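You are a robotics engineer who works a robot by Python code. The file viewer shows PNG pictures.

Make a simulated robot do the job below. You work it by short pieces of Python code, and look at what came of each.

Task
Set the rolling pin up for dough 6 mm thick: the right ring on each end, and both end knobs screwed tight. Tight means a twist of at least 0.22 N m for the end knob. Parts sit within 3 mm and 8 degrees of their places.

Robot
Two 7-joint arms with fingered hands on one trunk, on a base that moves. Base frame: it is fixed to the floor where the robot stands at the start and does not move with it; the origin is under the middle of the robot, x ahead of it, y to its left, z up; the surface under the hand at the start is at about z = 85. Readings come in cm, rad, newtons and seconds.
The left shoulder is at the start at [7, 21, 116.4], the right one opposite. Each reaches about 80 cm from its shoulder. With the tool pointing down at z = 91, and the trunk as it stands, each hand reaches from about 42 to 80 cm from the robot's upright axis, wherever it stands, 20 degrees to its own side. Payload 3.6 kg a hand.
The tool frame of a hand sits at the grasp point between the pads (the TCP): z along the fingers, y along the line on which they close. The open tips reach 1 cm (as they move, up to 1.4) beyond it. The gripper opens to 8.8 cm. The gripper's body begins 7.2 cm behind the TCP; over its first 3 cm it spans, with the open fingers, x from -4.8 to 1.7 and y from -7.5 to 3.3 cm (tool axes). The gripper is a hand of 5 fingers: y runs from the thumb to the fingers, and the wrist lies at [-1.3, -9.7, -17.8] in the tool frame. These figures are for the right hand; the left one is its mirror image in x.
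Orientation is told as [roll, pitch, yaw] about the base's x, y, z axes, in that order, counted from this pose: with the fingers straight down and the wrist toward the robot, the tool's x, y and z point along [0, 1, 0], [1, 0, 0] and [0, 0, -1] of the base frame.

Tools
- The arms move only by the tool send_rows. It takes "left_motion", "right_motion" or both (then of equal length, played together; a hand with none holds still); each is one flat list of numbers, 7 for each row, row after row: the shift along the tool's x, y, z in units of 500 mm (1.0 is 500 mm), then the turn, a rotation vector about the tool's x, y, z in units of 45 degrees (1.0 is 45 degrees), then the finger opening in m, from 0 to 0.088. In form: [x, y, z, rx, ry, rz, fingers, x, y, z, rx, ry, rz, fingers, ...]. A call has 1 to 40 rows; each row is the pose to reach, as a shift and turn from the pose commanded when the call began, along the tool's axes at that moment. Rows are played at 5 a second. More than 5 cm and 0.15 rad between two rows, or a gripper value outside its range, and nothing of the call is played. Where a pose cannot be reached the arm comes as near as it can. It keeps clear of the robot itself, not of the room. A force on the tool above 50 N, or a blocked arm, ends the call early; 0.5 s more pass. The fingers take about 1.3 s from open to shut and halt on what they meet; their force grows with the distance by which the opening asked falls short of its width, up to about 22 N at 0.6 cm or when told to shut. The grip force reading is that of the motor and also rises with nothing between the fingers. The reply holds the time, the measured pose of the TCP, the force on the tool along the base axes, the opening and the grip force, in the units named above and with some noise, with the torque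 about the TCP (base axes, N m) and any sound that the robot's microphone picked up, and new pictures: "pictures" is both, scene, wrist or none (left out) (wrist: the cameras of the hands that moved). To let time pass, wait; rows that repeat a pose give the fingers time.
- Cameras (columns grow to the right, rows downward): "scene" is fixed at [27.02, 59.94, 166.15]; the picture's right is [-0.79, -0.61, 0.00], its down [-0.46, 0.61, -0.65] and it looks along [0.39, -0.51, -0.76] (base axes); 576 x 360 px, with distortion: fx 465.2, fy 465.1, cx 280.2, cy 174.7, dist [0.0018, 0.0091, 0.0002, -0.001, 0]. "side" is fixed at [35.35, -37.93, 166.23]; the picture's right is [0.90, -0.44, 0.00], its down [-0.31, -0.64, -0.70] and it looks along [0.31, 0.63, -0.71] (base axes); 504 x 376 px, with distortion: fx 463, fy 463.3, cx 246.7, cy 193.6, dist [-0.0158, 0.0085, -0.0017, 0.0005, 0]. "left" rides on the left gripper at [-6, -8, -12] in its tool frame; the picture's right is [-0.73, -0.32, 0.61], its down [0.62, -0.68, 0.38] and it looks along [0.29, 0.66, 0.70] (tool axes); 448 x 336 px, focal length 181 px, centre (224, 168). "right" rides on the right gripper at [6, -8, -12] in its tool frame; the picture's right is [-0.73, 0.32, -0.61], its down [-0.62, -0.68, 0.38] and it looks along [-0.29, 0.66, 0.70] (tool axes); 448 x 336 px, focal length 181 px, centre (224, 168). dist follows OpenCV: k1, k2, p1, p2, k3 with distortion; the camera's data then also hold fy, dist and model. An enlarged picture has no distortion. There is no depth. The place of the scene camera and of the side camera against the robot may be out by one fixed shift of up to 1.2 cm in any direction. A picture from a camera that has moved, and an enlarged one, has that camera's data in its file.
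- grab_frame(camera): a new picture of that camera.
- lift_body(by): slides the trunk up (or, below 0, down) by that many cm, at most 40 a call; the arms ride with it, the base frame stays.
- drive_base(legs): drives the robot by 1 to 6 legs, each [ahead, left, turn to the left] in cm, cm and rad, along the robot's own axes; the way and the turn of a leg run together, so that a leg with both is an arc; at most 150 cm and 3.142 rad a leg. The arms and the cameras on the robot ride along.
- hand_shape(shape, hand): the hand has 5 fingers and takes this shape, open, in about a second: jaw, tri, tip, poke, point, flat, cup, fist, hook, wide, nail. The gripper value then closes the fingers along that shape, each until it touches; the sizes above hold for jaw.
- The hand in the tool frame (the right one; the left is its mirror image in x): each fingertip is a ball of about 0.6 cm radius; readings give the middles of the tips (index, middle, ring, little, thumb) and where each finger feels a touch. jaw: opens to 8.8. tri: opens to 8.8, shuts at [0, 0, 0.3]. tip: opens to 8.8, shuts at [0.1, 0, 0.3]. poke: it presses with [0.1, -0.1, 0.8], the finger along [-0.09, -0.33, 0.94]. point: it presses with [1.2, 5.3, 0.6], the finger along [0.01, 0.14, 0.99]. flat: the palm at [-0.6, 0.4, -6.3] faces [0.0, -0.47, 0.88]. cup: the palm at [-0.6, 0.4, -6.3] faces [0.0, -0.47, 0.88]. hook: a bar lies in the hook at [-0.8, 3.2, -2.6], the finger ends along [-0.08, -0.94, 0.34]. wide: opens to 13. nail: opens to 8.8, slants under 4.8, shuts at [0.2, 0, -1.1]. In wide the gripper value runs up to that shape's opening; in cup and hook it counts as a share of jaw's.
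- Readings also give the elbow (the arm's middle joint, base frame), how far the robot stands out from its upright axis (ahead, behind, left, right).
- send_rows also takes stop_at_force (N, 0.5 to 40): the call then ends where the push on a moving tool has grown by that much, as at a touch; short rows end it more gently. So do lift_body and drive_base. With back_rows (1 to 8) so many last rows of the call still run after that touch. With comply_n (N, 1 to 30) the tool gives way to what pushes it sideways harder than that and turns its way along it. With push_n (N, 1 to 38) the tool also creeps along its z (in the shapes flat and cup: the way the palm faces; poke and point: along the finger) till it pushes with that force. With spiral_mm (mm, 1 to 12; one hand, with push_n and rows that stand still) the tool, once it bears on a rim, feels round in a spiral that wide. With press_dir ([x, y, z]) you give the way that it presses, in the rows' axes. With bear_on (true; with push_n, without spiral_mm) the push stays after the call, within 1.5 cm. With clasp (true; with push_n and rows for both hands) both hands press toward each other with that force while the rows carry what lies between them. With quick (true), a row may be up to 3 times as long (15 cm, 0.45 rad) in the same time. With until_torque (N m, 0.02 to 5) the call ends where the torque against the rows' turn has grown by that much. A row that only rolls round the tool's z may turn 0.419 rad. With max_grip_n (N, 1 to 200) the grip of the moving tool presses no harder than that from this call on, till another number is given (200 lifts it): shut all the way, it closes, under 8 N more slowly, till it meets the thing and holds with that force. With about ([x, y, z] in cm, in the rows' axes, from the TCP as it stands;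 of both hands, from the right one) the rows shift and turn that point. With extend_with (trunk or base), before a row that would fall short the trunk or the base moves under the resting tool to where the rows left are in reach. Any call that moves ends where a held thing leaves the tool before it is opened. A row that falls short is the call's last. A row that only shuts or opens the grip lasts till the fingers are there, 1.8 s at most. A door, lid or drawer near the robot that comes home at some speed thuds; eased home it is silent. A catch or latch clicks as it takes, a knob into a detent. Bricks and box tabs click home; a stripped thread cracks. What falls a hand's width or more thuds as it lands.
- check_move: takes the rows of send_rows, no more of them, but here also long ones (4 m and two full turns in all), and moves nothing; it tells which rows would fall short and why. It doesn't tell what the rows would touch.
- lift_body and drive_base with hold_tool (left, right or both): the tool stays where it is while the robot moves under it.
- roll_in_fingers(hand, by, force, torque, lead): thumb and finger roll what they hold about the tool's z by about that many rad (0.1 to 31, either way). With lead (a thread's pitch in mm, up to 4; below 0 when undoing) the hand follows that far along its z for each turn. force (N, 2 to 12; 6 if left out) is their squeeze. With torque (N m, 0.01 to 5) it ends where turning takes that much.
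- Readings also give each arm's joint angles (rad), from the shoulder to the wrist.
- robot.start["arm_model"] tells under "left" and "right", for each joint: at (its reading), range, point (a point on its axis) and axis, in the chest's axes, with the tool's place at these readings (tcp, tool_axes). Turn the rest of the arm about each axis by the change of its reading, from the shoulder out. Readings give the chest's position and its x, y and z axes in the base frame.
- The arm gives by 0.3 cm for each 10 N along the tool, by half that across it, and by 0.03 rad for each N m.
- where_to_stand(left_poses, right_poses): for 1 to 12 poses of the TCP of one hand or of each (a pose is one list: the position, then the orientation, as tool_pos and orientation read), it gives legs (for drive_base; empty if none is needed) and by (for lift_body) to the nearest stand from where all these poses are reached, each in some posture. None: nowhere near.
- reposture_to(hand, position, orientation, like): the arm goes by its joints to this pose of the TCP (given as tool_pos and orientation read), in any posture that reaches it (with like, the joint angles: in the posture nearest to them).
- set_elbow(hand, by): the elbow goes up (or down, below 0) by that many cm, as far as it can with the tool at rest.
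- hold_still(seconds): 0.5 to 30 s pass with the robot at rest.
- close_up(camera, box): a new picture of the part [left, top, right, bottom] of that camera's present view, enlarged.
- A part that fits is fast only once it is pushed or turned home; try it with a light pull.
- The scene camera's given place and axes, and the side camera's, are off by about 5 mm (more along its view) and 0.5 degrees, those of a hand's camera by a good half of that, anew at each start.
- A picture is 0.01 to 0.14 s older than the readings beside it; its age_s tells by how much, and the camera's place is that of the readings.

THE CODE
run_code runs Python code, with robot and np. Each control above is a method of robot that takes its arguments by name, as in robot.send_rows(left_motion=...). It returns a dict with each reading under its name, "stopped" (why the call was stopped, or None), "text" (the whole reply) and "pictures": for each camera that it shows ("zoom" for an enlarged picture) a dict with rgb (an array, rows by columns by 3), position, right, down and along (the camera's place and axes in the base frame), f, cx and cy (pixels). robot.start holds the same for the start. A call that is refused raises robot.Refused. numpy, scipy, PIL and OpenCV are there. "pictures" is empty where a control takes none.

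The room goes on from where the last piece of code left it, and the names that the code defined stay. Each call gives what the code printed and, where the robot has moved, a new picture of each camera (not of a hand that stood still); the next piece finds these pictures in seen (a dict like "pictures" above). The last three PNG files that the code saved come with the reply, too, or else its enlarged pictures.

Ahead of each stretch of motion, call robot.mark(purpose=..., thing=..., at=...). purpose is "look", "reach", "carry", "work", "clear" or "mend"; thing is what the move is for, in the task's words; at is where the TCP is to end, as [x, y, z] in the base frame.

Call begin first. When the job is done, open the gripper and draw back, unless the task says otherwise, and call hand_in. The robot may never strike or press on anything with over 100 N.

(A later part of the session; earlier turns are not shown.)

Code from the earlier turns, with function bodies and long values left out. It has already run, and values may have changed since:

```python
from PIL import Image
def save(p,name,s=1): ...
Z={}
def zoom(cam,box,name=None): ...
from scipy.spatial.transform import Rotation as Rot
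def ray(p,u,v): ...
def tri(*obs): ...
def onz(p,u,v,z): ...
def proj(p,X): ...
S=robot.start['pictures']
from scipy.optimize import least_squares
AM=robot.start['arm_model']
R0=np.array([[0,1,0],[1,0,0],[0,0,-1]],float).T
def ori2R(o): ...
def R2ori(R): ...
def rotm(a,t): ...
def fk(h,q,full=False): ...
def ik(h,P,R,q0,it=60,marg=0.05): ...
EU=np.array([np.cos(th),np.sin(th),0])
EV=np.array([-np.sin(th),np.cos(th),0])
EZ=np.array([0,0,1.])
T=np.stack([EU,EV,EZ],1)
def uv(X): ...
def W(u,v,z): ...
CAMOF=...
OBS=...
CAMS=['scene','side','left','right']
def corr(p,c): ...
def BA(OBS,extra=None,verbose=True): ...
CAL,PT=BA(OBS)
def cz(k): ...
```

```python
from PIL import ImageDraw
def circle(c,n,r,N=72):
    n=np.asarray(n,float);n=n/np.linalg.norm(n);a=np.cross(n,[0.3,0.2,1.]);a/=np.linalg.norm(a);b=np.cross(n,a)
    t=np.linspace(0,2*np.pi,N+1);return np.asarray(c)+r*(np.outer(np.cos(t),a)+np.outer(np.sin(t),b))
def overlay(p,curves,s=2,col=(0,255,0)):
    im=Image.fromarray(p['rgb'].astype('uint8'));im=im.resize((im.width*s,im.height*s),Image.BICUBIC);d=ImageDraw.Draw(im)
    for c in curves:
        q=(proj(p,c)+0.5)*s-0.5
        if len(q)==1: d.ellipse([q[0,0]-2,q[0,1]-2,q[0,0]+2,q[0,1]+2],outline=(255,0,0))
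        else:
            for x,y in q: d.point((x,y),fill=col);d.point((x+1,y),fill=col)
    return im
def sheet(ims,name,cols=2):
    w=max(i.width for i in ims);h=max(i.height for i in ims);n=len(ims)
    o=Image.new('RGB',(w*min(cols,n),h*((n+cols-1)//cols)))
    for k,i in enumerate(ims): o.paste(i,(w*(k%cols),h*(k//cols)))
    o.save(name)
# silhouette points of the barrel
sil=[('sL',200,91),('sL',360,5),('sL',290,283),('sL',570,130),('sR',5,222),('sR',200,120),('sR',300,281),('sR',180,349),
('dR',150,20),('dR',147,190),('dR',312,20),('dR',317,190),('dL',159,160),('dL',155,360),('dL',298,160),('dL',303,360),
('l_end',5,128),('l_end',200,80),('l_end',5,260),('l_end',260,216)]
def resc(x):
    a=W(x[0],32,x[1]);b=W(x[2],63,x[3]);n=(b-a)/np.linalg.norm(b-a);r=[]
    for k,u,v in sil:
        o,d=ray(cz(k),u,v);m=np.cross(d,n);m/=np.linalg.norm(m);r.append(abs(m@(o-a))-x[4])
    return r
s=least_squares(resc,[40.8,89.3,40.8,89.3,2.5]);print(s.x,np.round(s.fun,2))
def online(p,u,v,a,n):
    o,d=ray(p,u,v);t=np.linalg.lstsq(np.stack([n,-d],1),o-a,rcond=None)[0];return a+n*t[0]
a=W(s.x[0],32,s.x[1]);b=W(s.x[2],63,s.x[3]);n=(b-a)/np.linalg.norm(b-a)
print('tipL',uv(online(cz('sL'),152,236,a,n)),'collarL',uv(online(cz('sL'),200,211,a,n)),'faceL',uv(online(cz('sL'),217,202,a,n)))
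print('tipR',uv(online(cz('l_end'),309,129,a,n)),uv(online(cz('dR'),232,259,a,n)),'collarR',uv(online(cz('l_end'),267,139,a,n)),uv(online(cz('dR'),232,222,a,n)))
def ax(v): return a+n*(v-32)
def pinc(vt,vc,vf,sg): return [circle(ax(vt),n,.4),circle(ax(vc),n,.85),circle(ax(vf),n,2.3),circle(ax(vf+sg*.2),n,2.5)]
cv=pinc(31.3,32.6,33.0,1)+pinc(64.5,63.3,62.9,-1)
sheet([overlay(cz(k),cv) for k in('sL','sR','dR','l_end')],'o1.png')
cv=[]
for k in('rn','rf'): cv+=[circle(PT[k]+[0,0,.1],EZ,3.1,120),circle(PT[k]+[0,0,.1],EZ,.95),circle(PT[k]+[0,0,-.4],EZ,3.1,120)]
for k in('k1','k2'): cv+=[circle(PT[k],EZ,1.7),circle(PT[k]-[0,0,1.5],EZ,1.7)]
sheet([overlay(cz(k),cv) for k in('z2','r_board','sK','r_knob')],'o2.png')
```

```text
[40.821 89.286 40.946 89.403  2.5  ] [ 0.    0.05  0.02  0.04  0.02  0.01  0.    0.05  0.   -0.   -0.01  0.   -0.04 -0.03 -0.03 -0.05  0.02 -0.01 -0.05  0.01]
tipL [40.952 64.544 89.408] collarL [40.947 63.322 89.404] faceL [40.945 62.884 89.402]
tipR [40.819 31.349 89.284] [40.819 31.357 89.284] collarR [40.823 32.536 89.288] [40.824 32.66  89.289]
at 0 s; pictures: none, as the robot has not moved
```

View /workdir/runs/start0/o1.png

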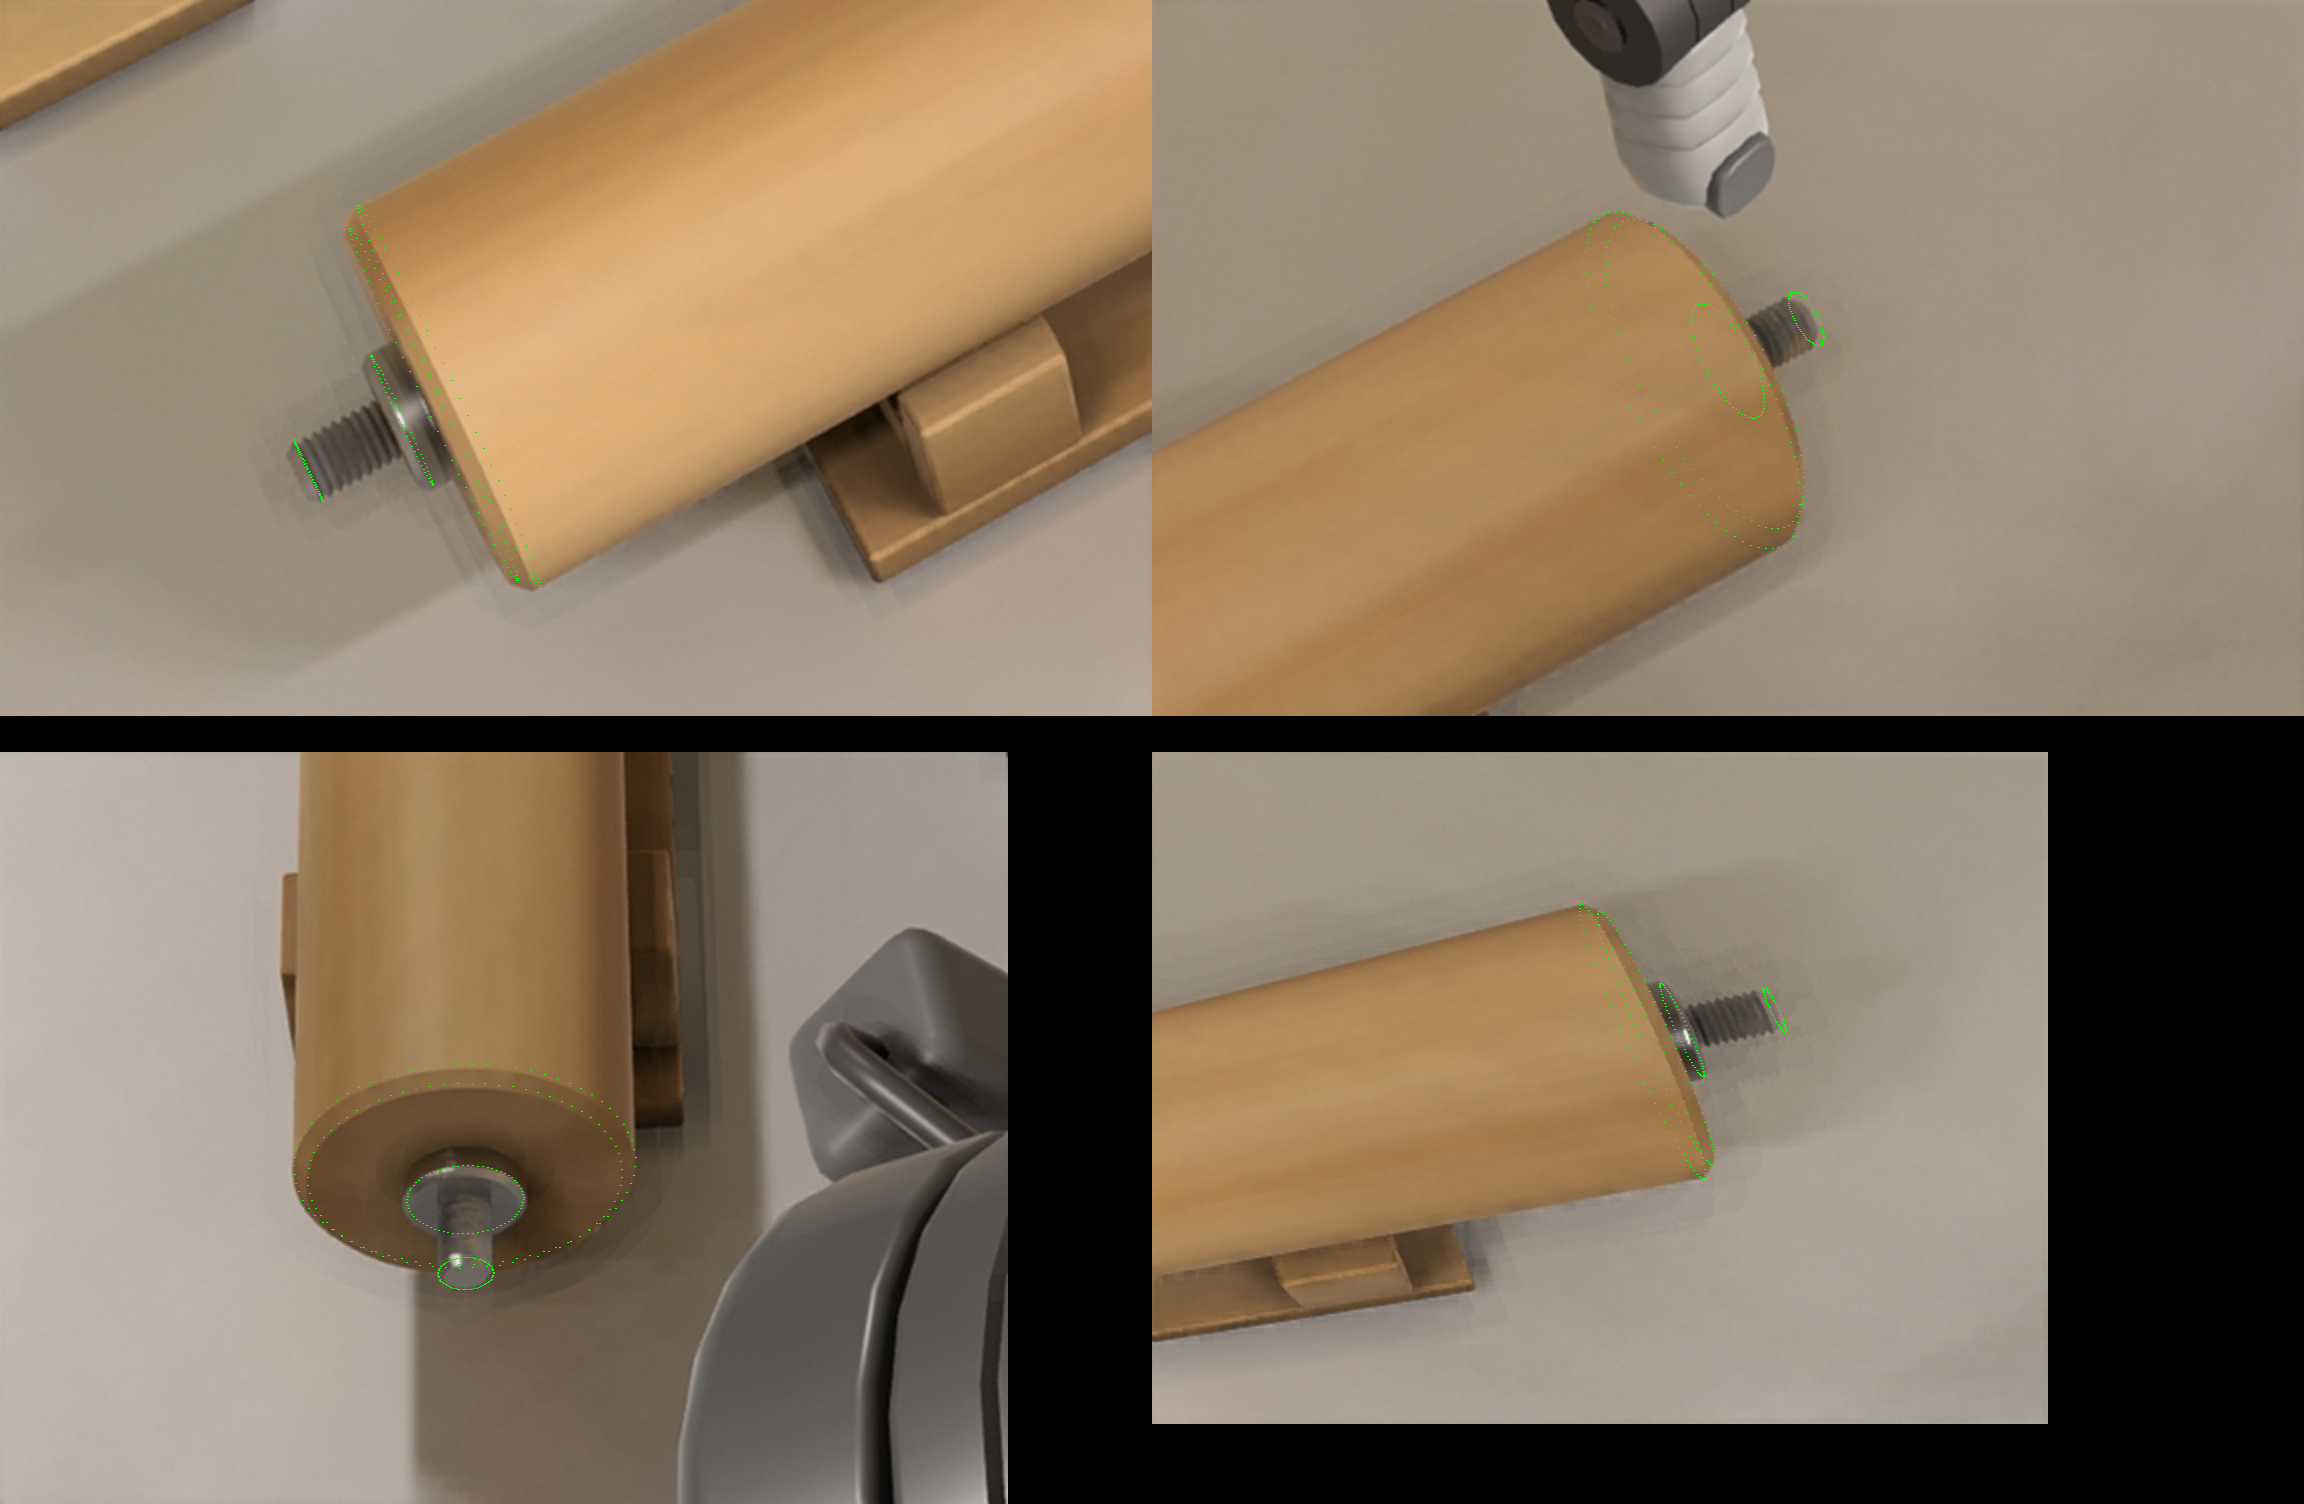

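View /workdir/runs/start0/o2.png

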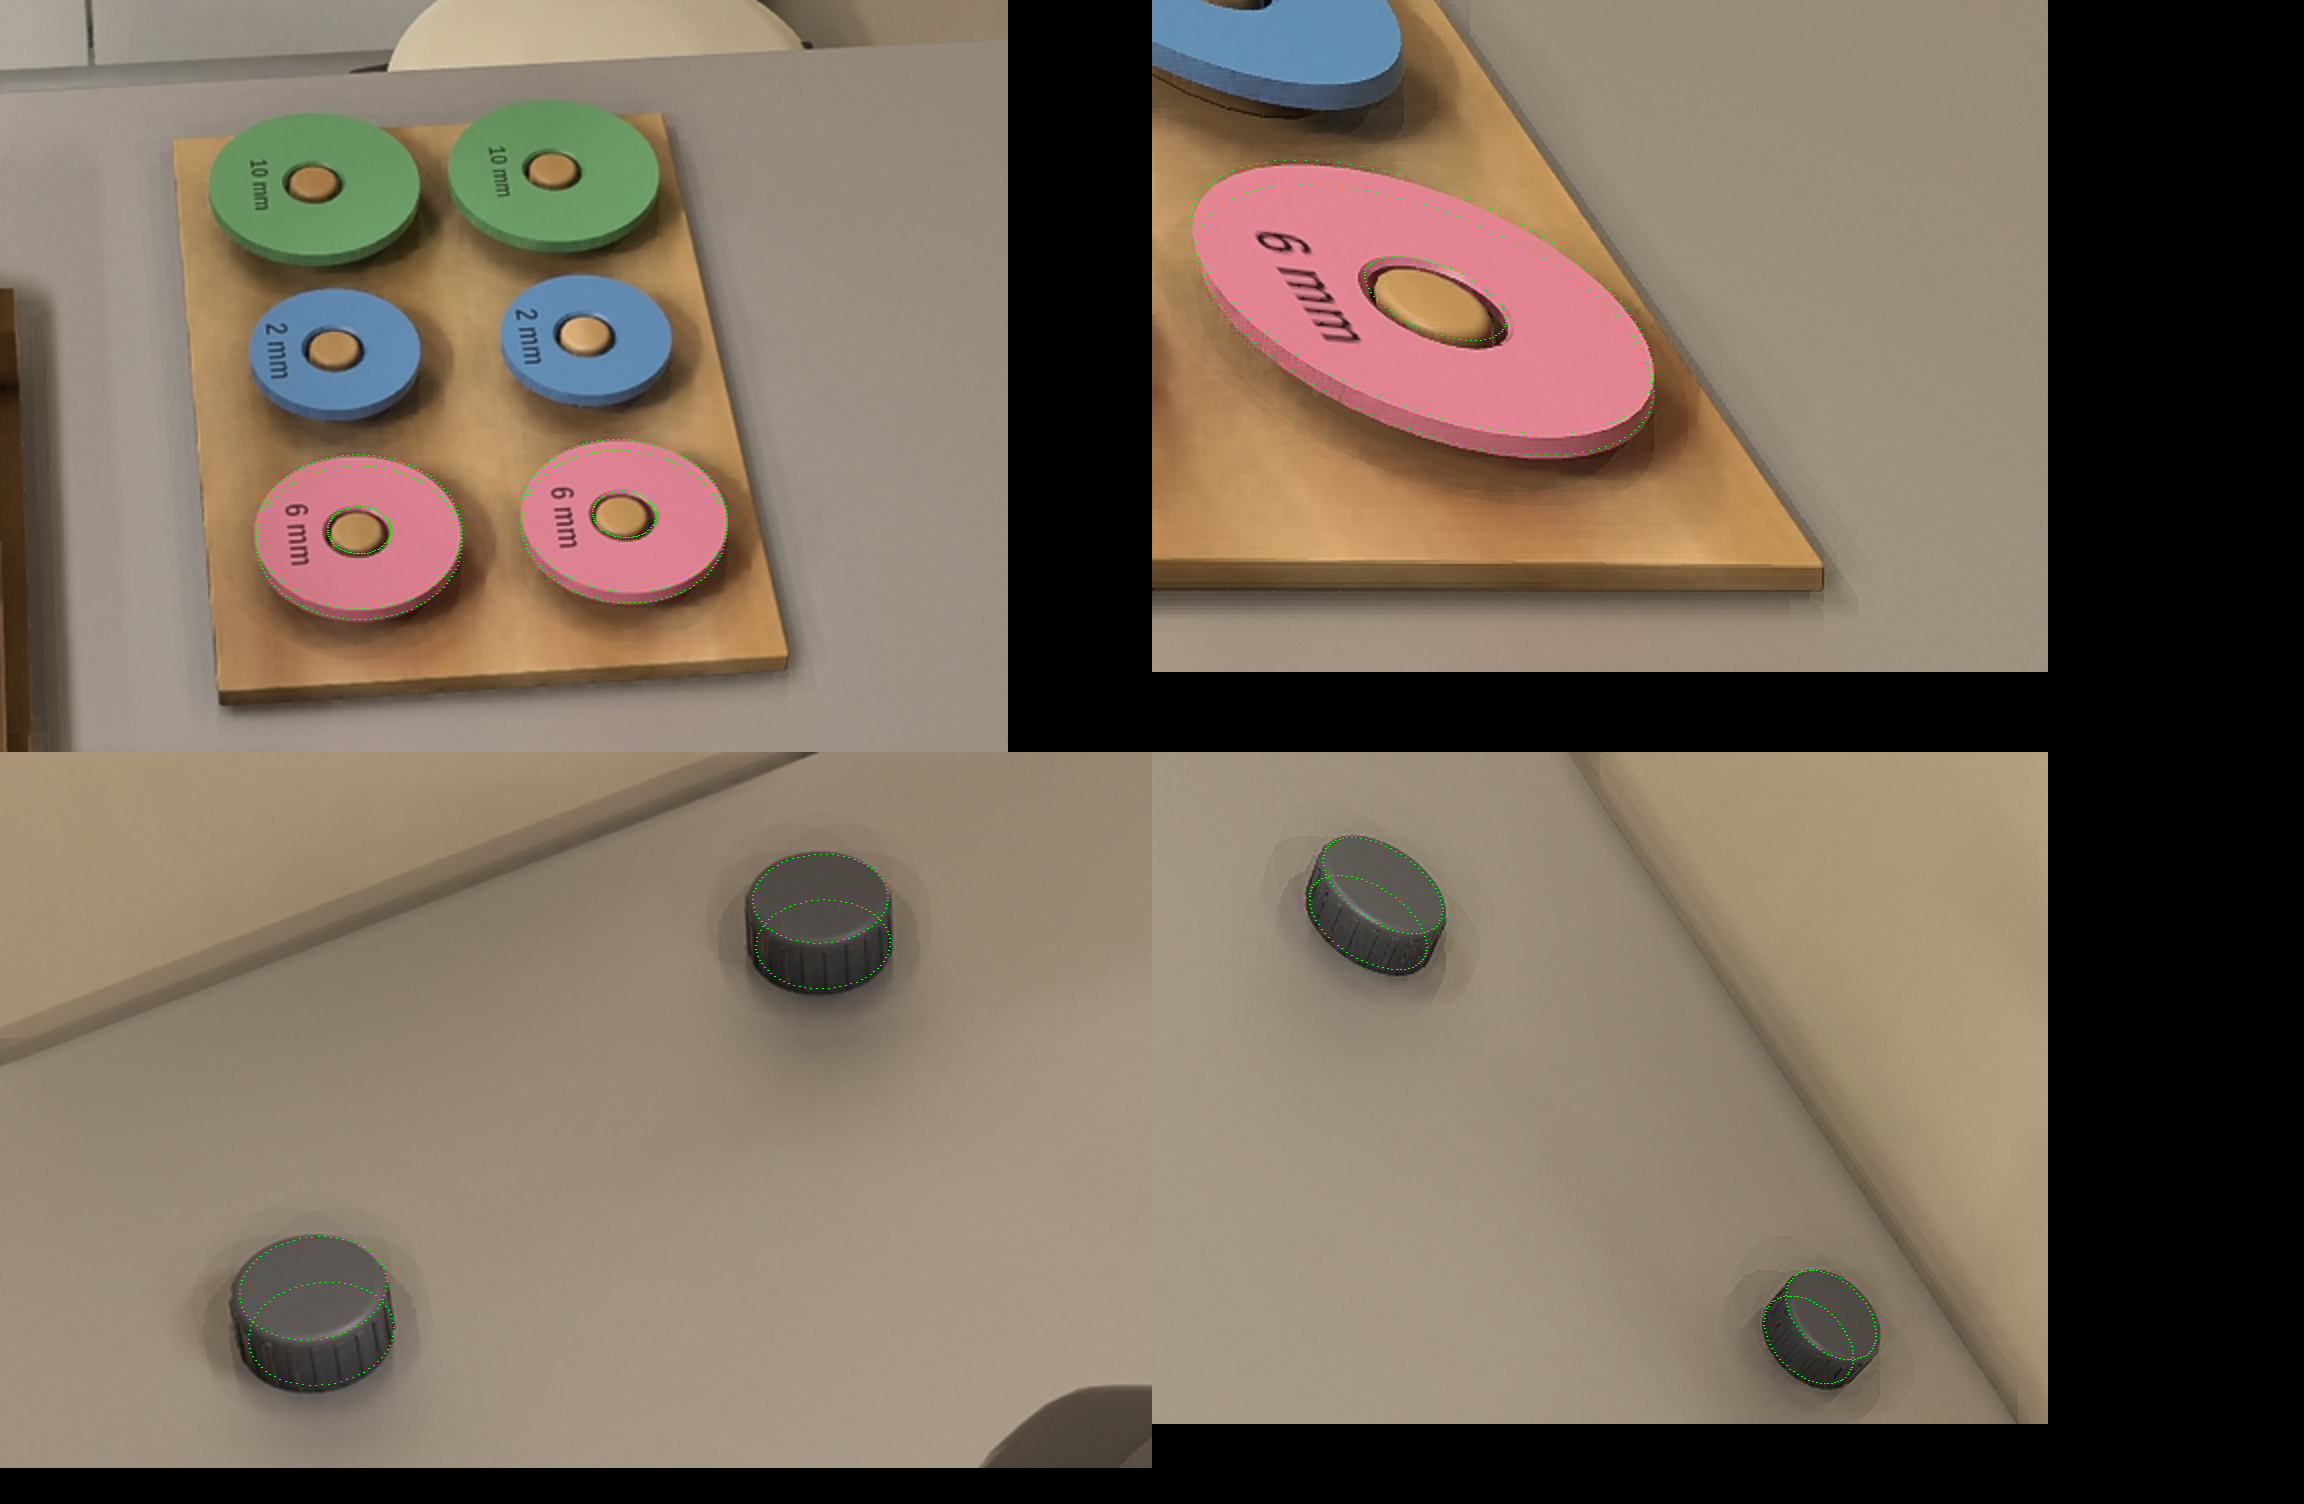

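```python
def Rdown(yaw,pitch=0,roll=0):  # in table frame -> base frame
    return T@Rot.from_euler('xyz',np.radians([roll,pitch,yaw])).as_matrix()@R0
def Rend(h,phi):
    f=np.radians(phi);s=1 if h=='right' else -1
    z=s*EV; y=-EZ*np.cos(f)-EU*np.sin(f); x=np.cross(y,z)
    return np.stack([x,y,z],1)
print(Rend('right',45).T@(-EZ),Rend('left',45).T@(-EZ))
def tochest(P,R,st):
    u0,v0,psi,zc=st;B=T@Rot.from_euler('z',np.radians(psi)).as_matrix()
    return B.T@(P-W(u0,v0,zc)),B.T@R
rng=np.random.default_rng(0)
def sols(h,P,R,st,n=25):
    p,r=tochest(P,R,st);lo,hi=np.array(AM[h]['range']).T;out=[]
    for i in range(n):
        q,e=ik(h,p,r,rng.uniform(lo,hi))
        if e<3e-3: out.append((q,fk(h,q,True)[2][3],np.minimum(q-lo,hi-q).min()))
    return out
import time;t0=time.time()
for st in [(10,44,0,116),(0,48,0,116),(0,48,0,126)]:
  for h,v in(('right',32),('left',64)):
    o=sols(h,W(40.9,v,89.3),Rend(h,45),st,16)
    print(st,h,len(o))
    for q,e,m in sorted(o,key=lambda a:-a[2])[:5]: print('   ',q,e,round(m,2))
print(time.time()-t0)
```

```text
[0.707 0.707 0.   ] [-0.707  0.707  0.   ]
(10, 44, 0, 116) right 1
    [ 1.757  1.048 -2.499  2.023 -0.301  0.88  -1.265] [ 23.674 -46.79    0.886] 0.07
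(10, 44, 0, 116) left 9
    [ 1.377  1.343 -1.996  1.905 -0.582  1.216 -1.138] [15.798 50.277 -2.926] 0.2
    [ 0.501  1.327 -0.989  1.906 -0.77   1.347 -0.968] [12.817 50.168 -7.736] 0.07
    [ 0.44   1.315 -0.916  1.906 -0.785  1.361 -0.954] [12.576 50.089 -8.206] 0.05
    [-1.071  2.515 -0.111  1.906 -2.773 -1.123  1.116] [29.71  39.228  9.386] 0.05
    [ 0.423  1.313 -0.896  1.906  2.352 -1.364  2.191] [12.496 50.07  -8.329] 0.05
(0, 48, 0, 116) right 6
    [ 1.394  1.02  -1.945  1.582  2.692 -1.261  2.028] [ 24.597 -45.808  -4.228] 0.15
    [ 1.721  0.88  -2.458  1.582 -0.13   1.19  -1.364] [ 27.755 -43.567   0.975] 0.11
    [ 1.103  1.046 -1.538  1.582 -0.636  1.343 -0.973] [ 22.734 -46.169  -7.931] 0.07
    [ 1.037  1.043 -1.446  1.582  2.466 -1.364  2.197] [ 22.347 -46.132  -8.772] 0.05
    [ 1.036  1.043 -1.446  1.582  2.466 -1.364  2.197] [ 22.343 -46.133  -8.776] 0.05
(0, 48, 0, 116) left 9
    [ 1.725  0.876 -2.467  1.58  -0.123  1.191 -1.372] [27.826 43.397  1.089] 0.1
    [ 1.745  0.86  -2.504  1.58  -0.093  1.189 -1.395] [28.108 43.105  1.496] 0.06
    [ 1.077  1.046 -1.503  1.58  -0.65   1.352 -0.964] [22.567 46.082 -8.205] 0.06
    [ 1.04   1.044 -1.451  1.581  2.469 -1.364  2.193] [22.345 46.062 -8.678] 0.05
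    [ 1.039  1.044 -1.45   1.581  2.468 -1.364  2.194] [22.339 46.064 -8.684] 0.05
(0, 48, 0, 126) right 7
    [ 1.421  0.73  -2.424  1.3   -0.054  1.199 -1.563] [ 30.244 -40.123  -5.71 ] 0.14
    [ 1.058  0.877 -1.76   1.301 -0.544  1.289 -1.256] [ 25.473 -42.829 -11.127] 0.12
    [ 1.459  0.695 -2.512  1.301  0.026  1.198 -1.615] [ 30.962 -39.401  -5.024] 0.05
    [ 0.87   0.881 -1.451  1.301 -0.728  1.364 -1.152] [ 23.587 -42.895 -13.711] 0.05
    [ 0.869  0.881 -1.449  1.301 -0.729  1.364 -1.151] [ 23.574 -42.899 -13.721] 0.05
(0, 48, 0, 126) left 5
    [ 1.372  0.766 -2.325  1.297 -0.138  1.207 -1.511] [29.447 40.724 -6.49 ] 0.21
    [ 1.42   0.73  -2.425  1.298 -0.053  1.201 -1.565] [30.244 40.029 -5.68 ] 0.14
    [ 0.872  0.881 -1.455  1.299 -0.725  1.364 -1.156] [ 23.605  42.824 -13.633] 0.05
    [ 0.874  0.881 -1.458  1.298 -0.723  1.364 -1.157] [ 23.629  42.816 -13.615] 0.05
    [ 0.874  0.881 -1.457  1.298 -0.724  1.364 -1.157] [ 23.627  42.817 -13.617] 0.05
2.670633316040039
at 0 s; pictures: none, as the robot has not moved
```

```python
LO,HI=np.array(AM['right']['range']).T
def best(h,P,R,st,seeds,show=False):
    p,r=tochest(P,R,st);out=[]
    for q0 in seeds:
        q,e=ik(h,p,r,q0,marg=0.02)
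        if e>3e-3: continue
        for k in range(12):
            _,_,pts,axs=fk(h,q,True);J=np.r_[np.cross(axs,p-pts).T/30,axs.T];nv=np.linalg.svd(J)[2][-1]
            sc=lambda q:-np.log(np.exp(-8*np.minimum(q-LO,HI-q)).sum())/8
            c=[ik(h,p,r,q+s*nv,it=8,marg=0.02) for s in(.15,-.15)];c=[a for a,e in c if e<3e-3 and sc(a)>sc(q)+1e-3]
            if not c:break
            q=max(c,key=sc)
        out.append((np.minimum(q-LO,HI-q).min(),q))
    if not out: return None
    m,q=max(out,key=lambda a:a[0]);return round(m,2),np.round(q,2),np.round(fk(h,q,True)[2][3]+[0,0,st[3]])
SE=[[1.845,0.745,-1.597,1.815,-1.909,1.0,-2.033],[1.4,1.1,-2,1.7,-.5,1.2,-1.2],[0.5,1.5,-.5,1.8,-1.3,.9,-2.3],[-0.161,2.244,0.386,1.99,1.829,-0.925,0.73]]
def rep(st,items):
    print('stand',st)
    for n,h,P,R in items: print('  ',n,best(h,P,R,st,SE))
itR=[('ring','right',W(54,47.3,87),Rdown(45)),('end','right',W(40.8,32,89.3),Rend('right',45)),('knob','right',W(85.8,22.9,86),Rdown(10)),
     ('hold','left',W(40.9,50,89.3),Rdown(0)),('hold-20','left',W(40.9,50,89.3),Rdown(0,20))]
itL=[('ring','left',W(62,47.3,87),Rdown(-45)),('end','left',W(40.9,64,89.3),Rend('left',45)),('knob','left',W(80,39.8,86),Rdown(-20)),
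     ('hold','right',W(40.9,46,89.3),Rdown(0)),('hold-20','right',W(40.9,46,89.3),Rdown(0,20))]
for st in[(12,42,0,110),(12,42,0,116),(9,32,18,112)]: rep(st,itR)
for st in[(12,42,0,110),(12,42,0,116),(7,45,-18,112)]: rep(st,itL)
```

```text
stand (12, 42, 0, 110)
   ring (np.float64(0.43), array([ 1.77,  0.38, -1.95,  2.09, -2.2 ,  0.89, -1.93]), array([ 36., -30., 115.]))
   end (np.float64(0.29), array([ 1.38,  1.27, -1.84,  2.23, -0.66,  0.97, -0.77]), array([ 18., -50., 107.]))
   knob (np.float64(0.1), array([ 1.54,  0.35, -1.82,  0.71, -1.54,  0.76, -2.9 ]), array([ 36., -29., 109.]))
   hold None
   hold-20 None
stand (12, 42, 0, 116)
   ring (np.float64(0.47), array([ 1.57,  0.38, -1.96,  2.03, -2.39,  0.9 , -1.92]), array([ 36., -30., 115.]))
   end (np.float64(0.4), array([ 1.19,  1.2 , -1.82,  2.11, -0.71,  0.93, -0.9 ]), array([ 19., -49., 110.]))
   knob (np.float64(0.02), array([ 1.4 ,  0.29, -1.72,  0.57, -1.59,  0.69, -2.98]), array([ 36., -27., 111.]))
   hold None
   hold-20 None
stand (9, 32, 18, 112)
   ring (np.float64(0.5), array([ 1.79,  0.42, -2.05,  2.  , -2.26,  0.92, -1.7 ]), array([ 35., -31., 117.]))
   end (np.float64(0.19), array([ 0.26,  1.3 , -0.75,  2.33, -0.99,  0.83, -0.46]), array([ 11., -50., 103.]))
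   knob (np.float64(0.51), array([ 1.57,  0.66, -1.9 ,  0.98, -1.77,  0.74, -2.5 ]), array([ 33., -38., 111.]))
   hold None
   hold-20 (np.float64(0.19), array([ 2.06,  0.55, -2.18,  2.32, -1.81,  1.  , -1.66]), array([ 32.,  35., 123.]))
stand (12, 42, 0, 110)
   ring (np.float64(0.55), array([ 1.77,  0.67, -1.99,  1.94, -1.94,  0.69, -2.45]), array([ 32.,  38., 114.]))
   end (np.float64(0.16), array([-0.7 ,  1.78,  0.14,  2.04,  2.69, -1.25,  1.96]), array([ 13.,  51., 113.]))
   knob (np.float64(0.49), array([ 1.57,  0.09, -1.83,  0.92, -1.79,  0.81, -2.5 ]), array([ 38.,  21., 109.]))
   hold (np.float64(0.11), array([ 2.34, -0.18, -2.03,  2.4 , -1.85,  1.16, -0.53]), array([ 29., -13., 130.]))
   hold-20 (np.float64(0.24), array([ 2.24,  0.01, -2.05,  2.27, -1.56,  0.97, -0.98]), array([ 32., -19., 128.]))
stand (12, 42, 0, 116)
   ring (np.float64(0.59), array([ 1.58,  0.67, -1.95,  1.89, -2.13,  0.67, -2.41]), array([ 33.,  38., 115.]))
   end (np.float64(0.17), array([ 1.48,  1.42, -2.13,  1.93, -0.59,  1.24, -1.19]), array([ 14.,  51., 114.]))
   knob (np.float64(0.46), array([ 1.43,  0.06, -1.79,  0.82, -1.89,  0.74, -2.52]), array([ 37.,  20., 111.]))
   hold (np.float64(0.13), array([ 2.09, -0.25, -2.15,  2.35, -2.06,  1.29, -0.43]), array([ 33., -11., 129.]))
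   hold-20 (np.float64(0.27), array([ 2.03, -0.03, -2.13,  2.24, -1.8 ,  1.03, -0.85]), array([ 35., -18., 128.]))
stand (7, 45, -18, 112)
   ring (np.float64(0.53), array([ 1.67,  1.03, -1.93,  1.98, -2.05,  0.75, -2.43]), array([ 25.,  46., 113.]))
   end (np.float64(0.3), array([-0.16,  1.95, -0.76,  2.04, -0.13,  1.11, -1.58]), array([ 10.,  50., 121.]))
   knob (np.float64(0.6), array([ 1.57,  0.43, -1.9 ,  0.99, -1.82,  0.76, -2.4 ]), array([ 36.,  31., 111.]))
   hold (np.float64(0.23), array([ 2.08, -0.17, -2.02,  2.17, -2.07,  1.17, -0.93]), array([ 33., -13., 125.]))
   hold-20 (np.float64(0.32), array([ 1.99, -0.09, -1.96,  1.97, -1.64,  1.07, -1.39]), array([ 35., -16., 123.]))
at 0 s; pictures: none, as the robot has not moved
```

```python
c=cz('side0')
print('stamp board',uv(onz(c,358,355,86)),uv(onz(c,299,360,86)))
c=cz('right0');print(uv(onz(c,105,212,86)),uv(onz(c,170,177,86)),uv(onz(c,98,260,86)))
itR=[('ring30','right',W(62,47.3,87.7),Rdown(30)),('ring-30','right',W(62,47.3,87.7),Rdown(-30)),('end','right',W(40.8,32,89.3),Rend('right',55)),('endpre','right',W(40.8,26,89.3),Rend('right',55)),('knob','right',W(85.8,22.9,86.5),Rdown(0)),
     ('hold','left',W(40.9,48,89.3),Rdown(0)),('hold-20','left',W(40.9,48,89.3),Rdown(0,20))]
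itL=[('ring','left',W(54,47.3,87.7),Rdown(-30)),('ring0','left',W(54,47.3,87.7),Rdown(0)),('end','left',W(40.9,64,89.3),Rend('left',55)),('endpre','left',W(40.9,70,89.3),Rend('left',55)),('knob','left',W(80,39.8,86.5),Rdown(-20)),
     ('hold','right',W(40.9,46,89.3),Rdown(0)),('hold-20','right',W(40.9,46,89.3),Rdown(0,20))]
for st in[(7,29,21.2,116),(8,34,21.2,116),(9,36,12,114)]: rep(st,itR)
for st in[(4,50,-18,116),(5,54,-20,116),(7,50,-8,116)]: rep(st,itL)
```

```text
stamp board [69.288 13.389 86.   ] [58.553 13.371 86.   ]
[55.885 13.775 86.   ] [69.252 13.453 86.   ] [51.717  8.14  86.   ]
stand (7, 29, 21.2, 116)
   ring30 (np.float64(0.51), array([ 1.68,  0.35, -2.06,  1.6 , -2.2 ,  0.91, -1.69]), array([ 36., -29., 118.]))
   ring-30 (np.float64(0.17), array([ 1.83, -0.12, -2.39,  1.26, -1.57,  1.24, -0.9 ]), array([ 36., -16., 122.]))
   end (np.float64(0.37), array([ 0.83,  1.25, -1.48,  2.14, -0.66,  0.72, -0.68]), array([ 16., -49., 108.]))
   endpre (np.float64(0.38), array([ 0.84,  1.42, -1.54,  2.13, -0.54,  0.84, -0.88]), array([ 12., -51., 111.]))
   knob (np.float64(0.63), array([ 1.46,  0.57, -1.84,  0.8 , -1.9 ,  0.78, -2.28]), array([ 34., -35., 112.]))
   hold (np.float64(0.11), array([ 1.78,  0.59, -2.15,  2.4 , -2.52,  1.15, -1.4 ]), array([ 33.,  36., 120.]))
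   hold-20 (np.float64(0.34), array([ 1.91,  0.48, -2.18,  2.18, -1.9 ,  0.97, -1.73]), array([ 34.,  33., 124.]))
stand (8, 34, 21.2, 116)
   ring30 (np.float64(0.49), array([ 1.7 ,  0.51, -2.08,  1.79, -2.28,  0.93, -1.65]), array([ 35., -34., 118.]))
   ring-30 (np.float64(0.17), array([ 1.89,  0.03, -2.38,  1.51, -1.68,  1.24, -0.78]), array([ 37., -20., 124.]))
   end (np.float64(0.34), array([ 0.63,  1.4 , -1.33,  2.17, -0.6 ,  0.81, -0.81]), array([ 12., -51., 110.]))
   endpre (np.float64(0.38), array([ 0.93,  1.56, -1.69,  2.13, -0.47,  0.94, -1.03]), array([  9., -52., 114.]))
   knob (np.float64(0.65), array([ 1.47,  0.73, -1.83,  0.96, -1.94,  0.77, -2.27]), array([ 31., -39., 113.]))
   hold (np.float64(0.11), array([ 1.96,  0.26, -2.28,  2.41, -2.49,  1.11, -1.03]), array([ 35.,  27., 126.]))
   hold-20 (np.float64(0.33), array([ 1.94,  0.3 , -2.17,  2.19, -1.89,  0.96, -1.54]), array([ 35.,  28., 125.]))
stand (9, 36, 12, 114)
   ring30 (np.float64(0.51), array([ 1.74,  0.35, -2.05,  1.74, -2.19,  0.89, -1.73]), array([ 36., -29., 118.]))
   ring-30 (np.float64(0.19), array([ 1.93, -0.12, -2.34,  1.46, -1.62,  1.22, -0.86]), array([ 36., -15., 123.]))
   end (np.float64(0.36), array([ 1.11,  1.28, -1.73,  2.15, -0.59,  0.87, -0.75]), array([ 17., -50., 109.]))
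   endpre (np.float64(0.39), array([ 1.23,  1.44, -1.86,  2.11, -0.53,  1.02, -0.9 ]), array([ 13., -51., 111.]))
   knob (np.float64(0.6), array([ 1.52,  0.5 , -1.9 ,  0.81, -1.79,  0.75, -2.4 ]), array([ 35., -33., 112.]))
   hold None
   hold-20 (np.float64(0.16), array([ 2.05,  0.41, -2.21,  2.35, -1.89,  0.99, -1.36]), array([ 33.,  31., 126.]))
stand (4, 50, -18, 116)
   ring (np.float64(0.4), array([ 1.66,  0.81, -2.05,  2.11, -2.43,  0.99, -1.69]), array([ 30.,  41., 117.]))
   ring0 (np.float64(0.21), array([ 1.88,  0.51, -2.3 ,  2.08, -2.28,  1.2 , -1.01]), array([ 34.,  34., 123.]))
   end (np.float64(0.22), array([ 1.2 ,  1.53, -1.89,  1.89, -0.44,  1.19, -1.07]), array([ 10.,  52., 114.]))
   endpre (np.float64(0.14), array([-0.74,  1.88, -0.25,  1.78, -0.09,  1.27, -1.51]), array([ 15.,  50., 121.]))
   knob None
   hold (np.float64(0.32), array([ 2.01, -0.08, -2.2 ,  2.16, -2.25,  1.07, -0.93]), array([ 35., -16., 127.]))
   hold-20 (np.float64(0.42), array([ 1.92,  0.02, -2.1 ,  1.94, -1.75,  0.97, -1.48]), array([ 36., -19., 125.]))
stand (5, 54, -20, 116)
   ring (np.float64(0.39), array([ 1.71,  0.7 , -2.1 ,  2.1 , -2.43,  1.03, -1.56]), array([ 32.,  39., 118.]))
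   ring0 (np.float64(0.21), array([ 1.9 ,  0.4 , -2.32,  2.05, -2.21,  1.2 , -0.92]), array([ 35.,  31., 124.]))
   end (np.float64(0.35), array([ 1.06,  1.52, -1.76,  2.  , -0.45,  1.06, -1.03]), array([ 10.,  51., 113.]))
   endpre (np.float64(0.26), array([-0.59,  1.8 , -0.33,  1.91, -0.17,  1.15, -1.39]), array([ 12.,  51., 120.]))
   knob None
   hold (np.float64(0.27), array([ 1.94,  0.07, -2.19,  2.24, -2.34,  1.12, -1.02]), array([ 36., -21., 126.]))
   hold-20 (np.float64(0.44), array([ 1.93,  0.1 , -2.12,  2.02, -1.79,  0.96, -1.51]), array([ 36., -22., 125.]))
stand (7, 50, -8, 116)
   ring (np.float64(0.45), array([ 1.69,  0.55, -2.08,  2.07, -2.41,  0.97, -1.63]), array([ 34.,  35., 118.]))
   ring0 (np.float64(0.26), array([ 1.89,  0.26, -2.27,  2.03, -2.23,  1.16, -0.98]), array([ 36.,  27., 124.]))
   end (np.float64(0.26), array([ 1.4 ,  1.32, -2.07,  1.91, -0.45,  1.15, -1.03]), array([ 16.,  50., 113.]))
   endpre (np.float64(0.09), array([ 1.47,  1.42, -2.15,  1.81, -0.46,  1.32, -1.11]), array([ 14.,  51., 114.]))
   knob None
   hold (np.float64(0.14), array([ 2.08, -0.02, -2.29,  2.37, -2.29,  1.16, -0.65]), array([ 34., -18., 129.]))
   hold-20 (np.float64(0.32), array([ 1.95,  0.19, -2.15,  2.19, -1.87,  1.03, -1.22]), array([ 36., -25., 126.]))
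at 0 s; pictures: none, as the robot has not moved
```

```python
LAST={}
def show(r,hands=('left','right')):
    LAST['r']=r
    print('t',r['time_s'],'stopped',r['stopped'],'base',r['robot x, y, heading'],'chest z',r['chest position'][2])
    for h in hands:
        print(h,'uvz',np.round(uv(r[h+'_tool_pos']),2),'F',np.round(uv(r[h+'_contact_force']),1),'Tq',np.round(uv(r[h+'_wrist_torque']),2),'open',r[h+'_opening'],'grip',r[h+'_grip_force'],'q',r[h+'_joint angles'],'elbow',np.round(uv(r[h+'_elbow'])))
    known=('time_s','stopped','text','pictures','robot x, y, heading','chest position','chest axes','stands out','trunk travel left (down, up)')
    for k,v in r.items():
        if k not in known and not any(k.endswith(s) for s in('_tool_pos','_orientation','_contact_force','_wrist_torque','_opening','_grip_force','_joint angles','_elbow','_shape','_fingertips')): print('  ',k,v)
def pose(h,r=None):
    r=r or LAST['r'];return np.array(r[h+'_tool_pos']),ori2R(r[h+'_orientation'])
robot.mark(purpose='reach',thing='6 mm ring',at=list(map(float,np.round(W(62.1,47.25,87.6),1))))
r=robot.drive_base(legs=[[17.5,25.4,0]]);show(r)
r=robot.hand_shape(shape='tri',hand='right');show(r,['right']);print(r['text'])
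```

```text
t 2.5 stopped None base [17.43, 25.5, -0.004] chest z 116.44
left uvz [ 42.15  75.   116.04] F [-0.3  1.1  1.7] Tq [ 0.01 -0.02 -0.02] open 8.77 grip 0.1 q [-0.162, 2.246, 0.387, 1.988, 1.831, -0.925, 0.73] elbow [  3.  76. 136.]
right uvz [ 65.31  37.14 108.82] F [-0.8 -0.8  0.1] Tq [-0.03 -0.01 -0.02] open 8.78 grip 0.1 q [1.845, 0.745, -1.597, 1.813, -1.909, 1.372, -2.035] elbow [ 50.   4. 123.]
t 3.4 stopped None base [17.43, 25.49, -0.004] chest z 116.43
right uvz [ 65.28  36.98 108.81] F [-0.1 -0.1  0. ] Tq [-0.01  0.01  0.  ] open 8.62 grip 0.1 q [1.845, 0.745, -1.597, 1.815, -1.909, 1.372, -2.035] elbow [ 50.   4. 123.]
time_s: 3.4
left_tool_pos: [66.33, 54.52, 116.01]
left_orientation: [0.001, 0.003, -0.005]
left_contact_force: [-0.2, -1.2, 0.2]
left_wrist_torque: [0.01, 0.01, -0.06]
left_opening: 8.77
left_grip_force: 0.0
left_shape: jaw
left_fingertips: [[-0.55, 4.84, 0.16], [0.99, 4.97, 0.33], [2.3, 4.93, 0.01], [3.62, 4.86, -1.64], [-0.09, -4.97, 0.04]]
left_joint angles: [-0.162, 2.246, 0.387, 1.988, 1.831, -0.925, 0.73]
left_elbow: [30.74, 69.59, 135.89]
right_tool_pos: [74.23, 10.87, 108.81]
right_orientation: [-0.001, 0.001, -0.003]
right_contact_force: [-0.1, -0.1, 0.0]
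right_wrist_torque: [-0.01, 0.01, 0.0]
right_opening: 8.62
right_grip_force: 0.1
right_shape: tri
right_fingertips: [[0.73, 4.86, 0.2], [-0.7, 4.99, 0.3], [-2.09, -0.52, -4.37], [-3.14, -0.8, -4.78], [0.03, -5.1, 0.14]]
right_joint angles: [1.845, 0.745, -1.597, 1.815, -1.909, 1.372, -2.035]
right_elbow: [48.24, -14.55, 123.05]
trunk travel left (down, up): [-70.0, 24.0]
robot x, y, heading: [17.43, 25.49, -0.004]
stands out: [63.1, 26.7, 52.2, 46.1]
chest position: [17.87, 25.27, 116.43]
chest axes: [[1.0, -0.0036, -0.0025], [0.0036, 1.0, -0.0004], [0.0025, 0.0004, 1.0]]
at 3 s; pictures: scene, right, left, side
```

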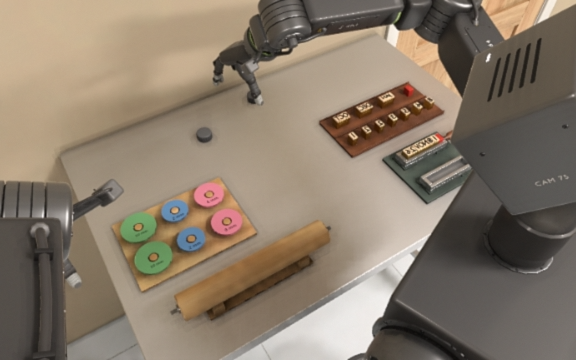

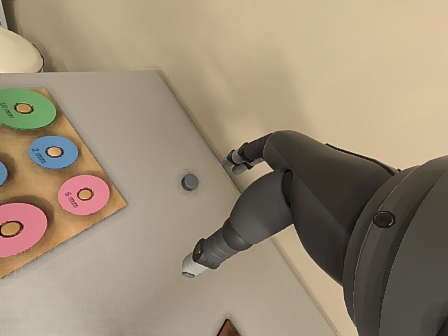

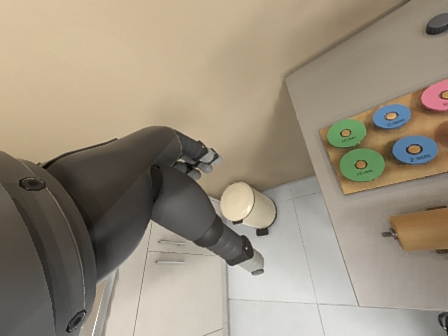

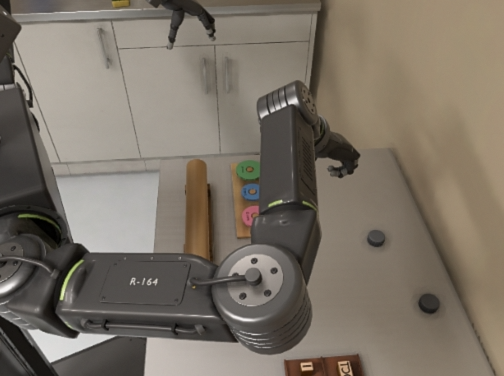

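```python
def zoomc(cam,box,name):
    p=zoom(cam,box,name);CAMOF[name]=cam;return p
zoomc('right',[0,80,140,270],'r2_board');zoomc('right',[160,160,220,205],'r2_knob');zoomc('left',[310,70,448,260],'l2_board')
for k in('r2_board','r2_knob','l2_board'):
    print(k,Z[k]['f'],{n:np.round(proj(cz(k),PT[n])[0],1).tolist() for n in PT})
for k in('r2_board','r2_knob','l2_board'): save(Z[k],k+'.png',2)
```

```text
r2_board 320.6 {'bf': [97.8, 128.5], 'bn': [-49.0, 169.1], 'c1': [-32.7, 371.6], 'c2': [224.7, 221.2], 'c3': [80.9, 16.3], 'gf': [43.8, 51.9], 'gn': [-118.4, 72.1], 'k1': [339.0, 180.4], 'k2': [433.3, 258.5], 'rf': [152.0, 202.9], 'rn': [21.5, 263.4], 'sR': [-236.5, 852.8]}
r2_knob 1353.5 {'bf': [-781.3, -54.8], 'bn': [-1401.3, 116.5], 'c1': [-1332.3, 971.4], 'c2': [-245.6, 336.5], 'c3': [-853.0, -528.2], 'gf': [-1009.5, -378.0], 'gn': [-1694.2, -292.9], 'k1': [237.0, 164.4], 'k2': [635.1, 494.0], 'rf': [-552.8, 259.3], 'rn': [-1103.7, 514.7], 'sR': [-2192.8, 3003.1]}
l2_board 320.6 {'bf': [349.3, 80.9], 'bn': [389.5, 140.3], 'c1': [636.2, 137.7], 'c2': [478.3, 2.3], 'c3': [221.8, 106.7], 'gf': [268.5, 111.0], 'gn': [294.8, 166.9], 'k1': [437.3, -88.9], 'k2': [641.6, -244.0], 'rf': [449.5, 42.7], 'rn': [511.6, 104.9], 'sR': [1518.7, 160.4]}
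at 3 s; pictures: r2_board.png, r2_knob.png, l2_board.png
```

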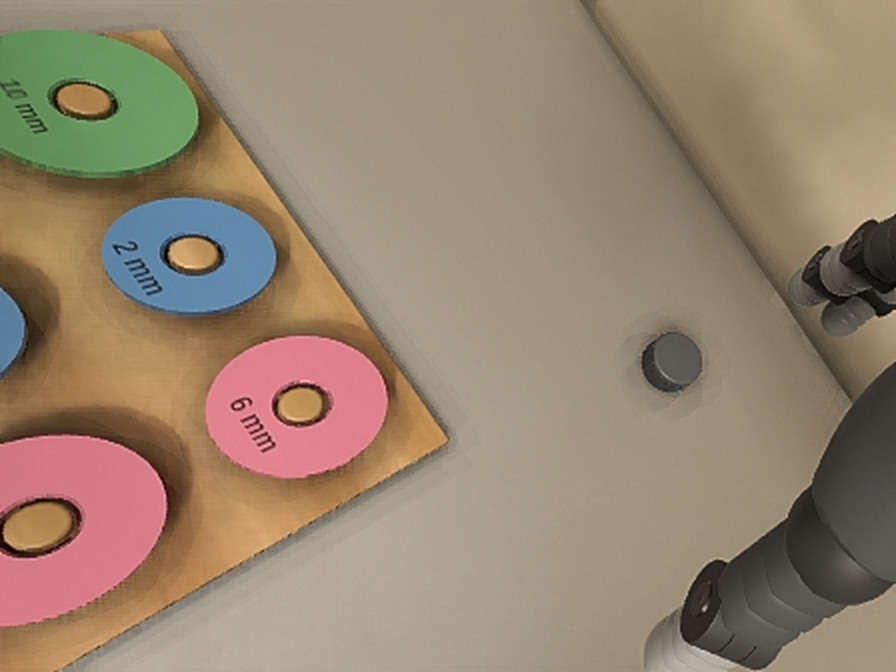

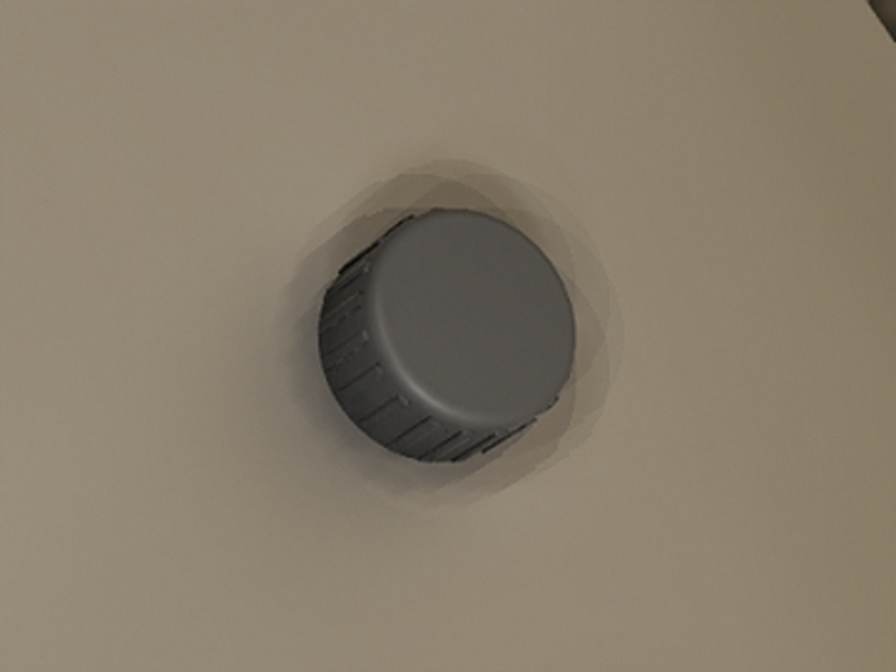

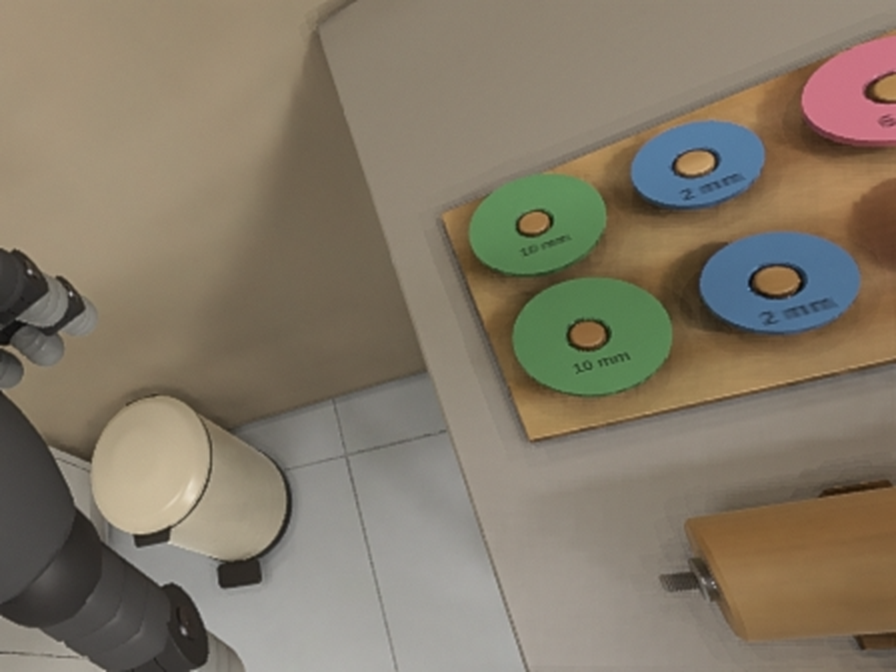

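```python
def add2(n,k,u,v,w=1): OBS.append((n,k,u/2-.25,v/2-.25,w))
add2('rf','r2_board',300,404);add2('bf','r2_board',193,254.5);add2('gf','r2_board',85,101);add2('rn','r2_board',39,526);add2('c2','r2_board',447,439);add2('c3','r2_board',160,30)
add2('k1','r2_knob',474,315)
add2('gf','l2_board',534,222);add2('gn','l2_board',587.5,334);add2('bf','l2_board',695.5,162);add2('bn','l2_board',776.5,280.5);add2('c3','l2_board',441,212)
add2('sL','l2_board',661,582);OBS.append(('sL','sL',150,237))
def extra(C,P): return [(P['sL'][2]-P['sR'][2])/0.05]
CAL,PT=BA(OBS,extra)
for i in range(4):
    g=robot.grab_frame(camera='right');print(g['pictures']['right']['position'],g['pictures']['right']['along'],[k for k in g if k!='pictures'][:8])
```

```text
scene [-0.227  0.738  0.168] [-0.474  0.186  0.381]
side [-0.348  0.16   0.228] [0.042 0.003 0.064]
left [0.017 0.122 0.024] [-0.251 -0.187 -0.264]
right [ 0.258 -0.042  0.037] [0.235 0.088 0.086]
shift [-0.152  0.34  -0.393] cost 10.531462143155721
bf [62.169 55.253 87.184]
bn [54.11  55.328 87.185]
c1 [49.569 43.107 85.407]
c2 [66.651 43.032 85.404]
c3 [66.746 67.616 85.405]
gf [62.218 63.096 87.189]
gn [54.194 63.18  87.186]
k1 [80.28  39.968 86.319]
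k2 [86.055 22.958 86.308]
rf [62.227 47.437 87.175]
rn [54.12  47.449 87.185]
sL [41.056 64.856 89.187]
sR [40.834 31.452 89.19 ]
[]
[ 66.28  16.97 120.78] [ 0.654 -0.292 -0.698] ['stopped', 'text', 'taken']
[ 66.28  16.97 120.78] [ 0.654 -0.292 -0.698] ['stopped', 'text', 'taken']
[ 66.28  16.97 120.78] [ 0.654 -0.292 -0.698] ['stopped', 'text', 'taken']
[ 66.28  16.97 120.78] [ 0.654 -0.292 -0.698] ['stopped', 'text', 'taken']
at 3 s; pictures: none, as the robot has not moved
```

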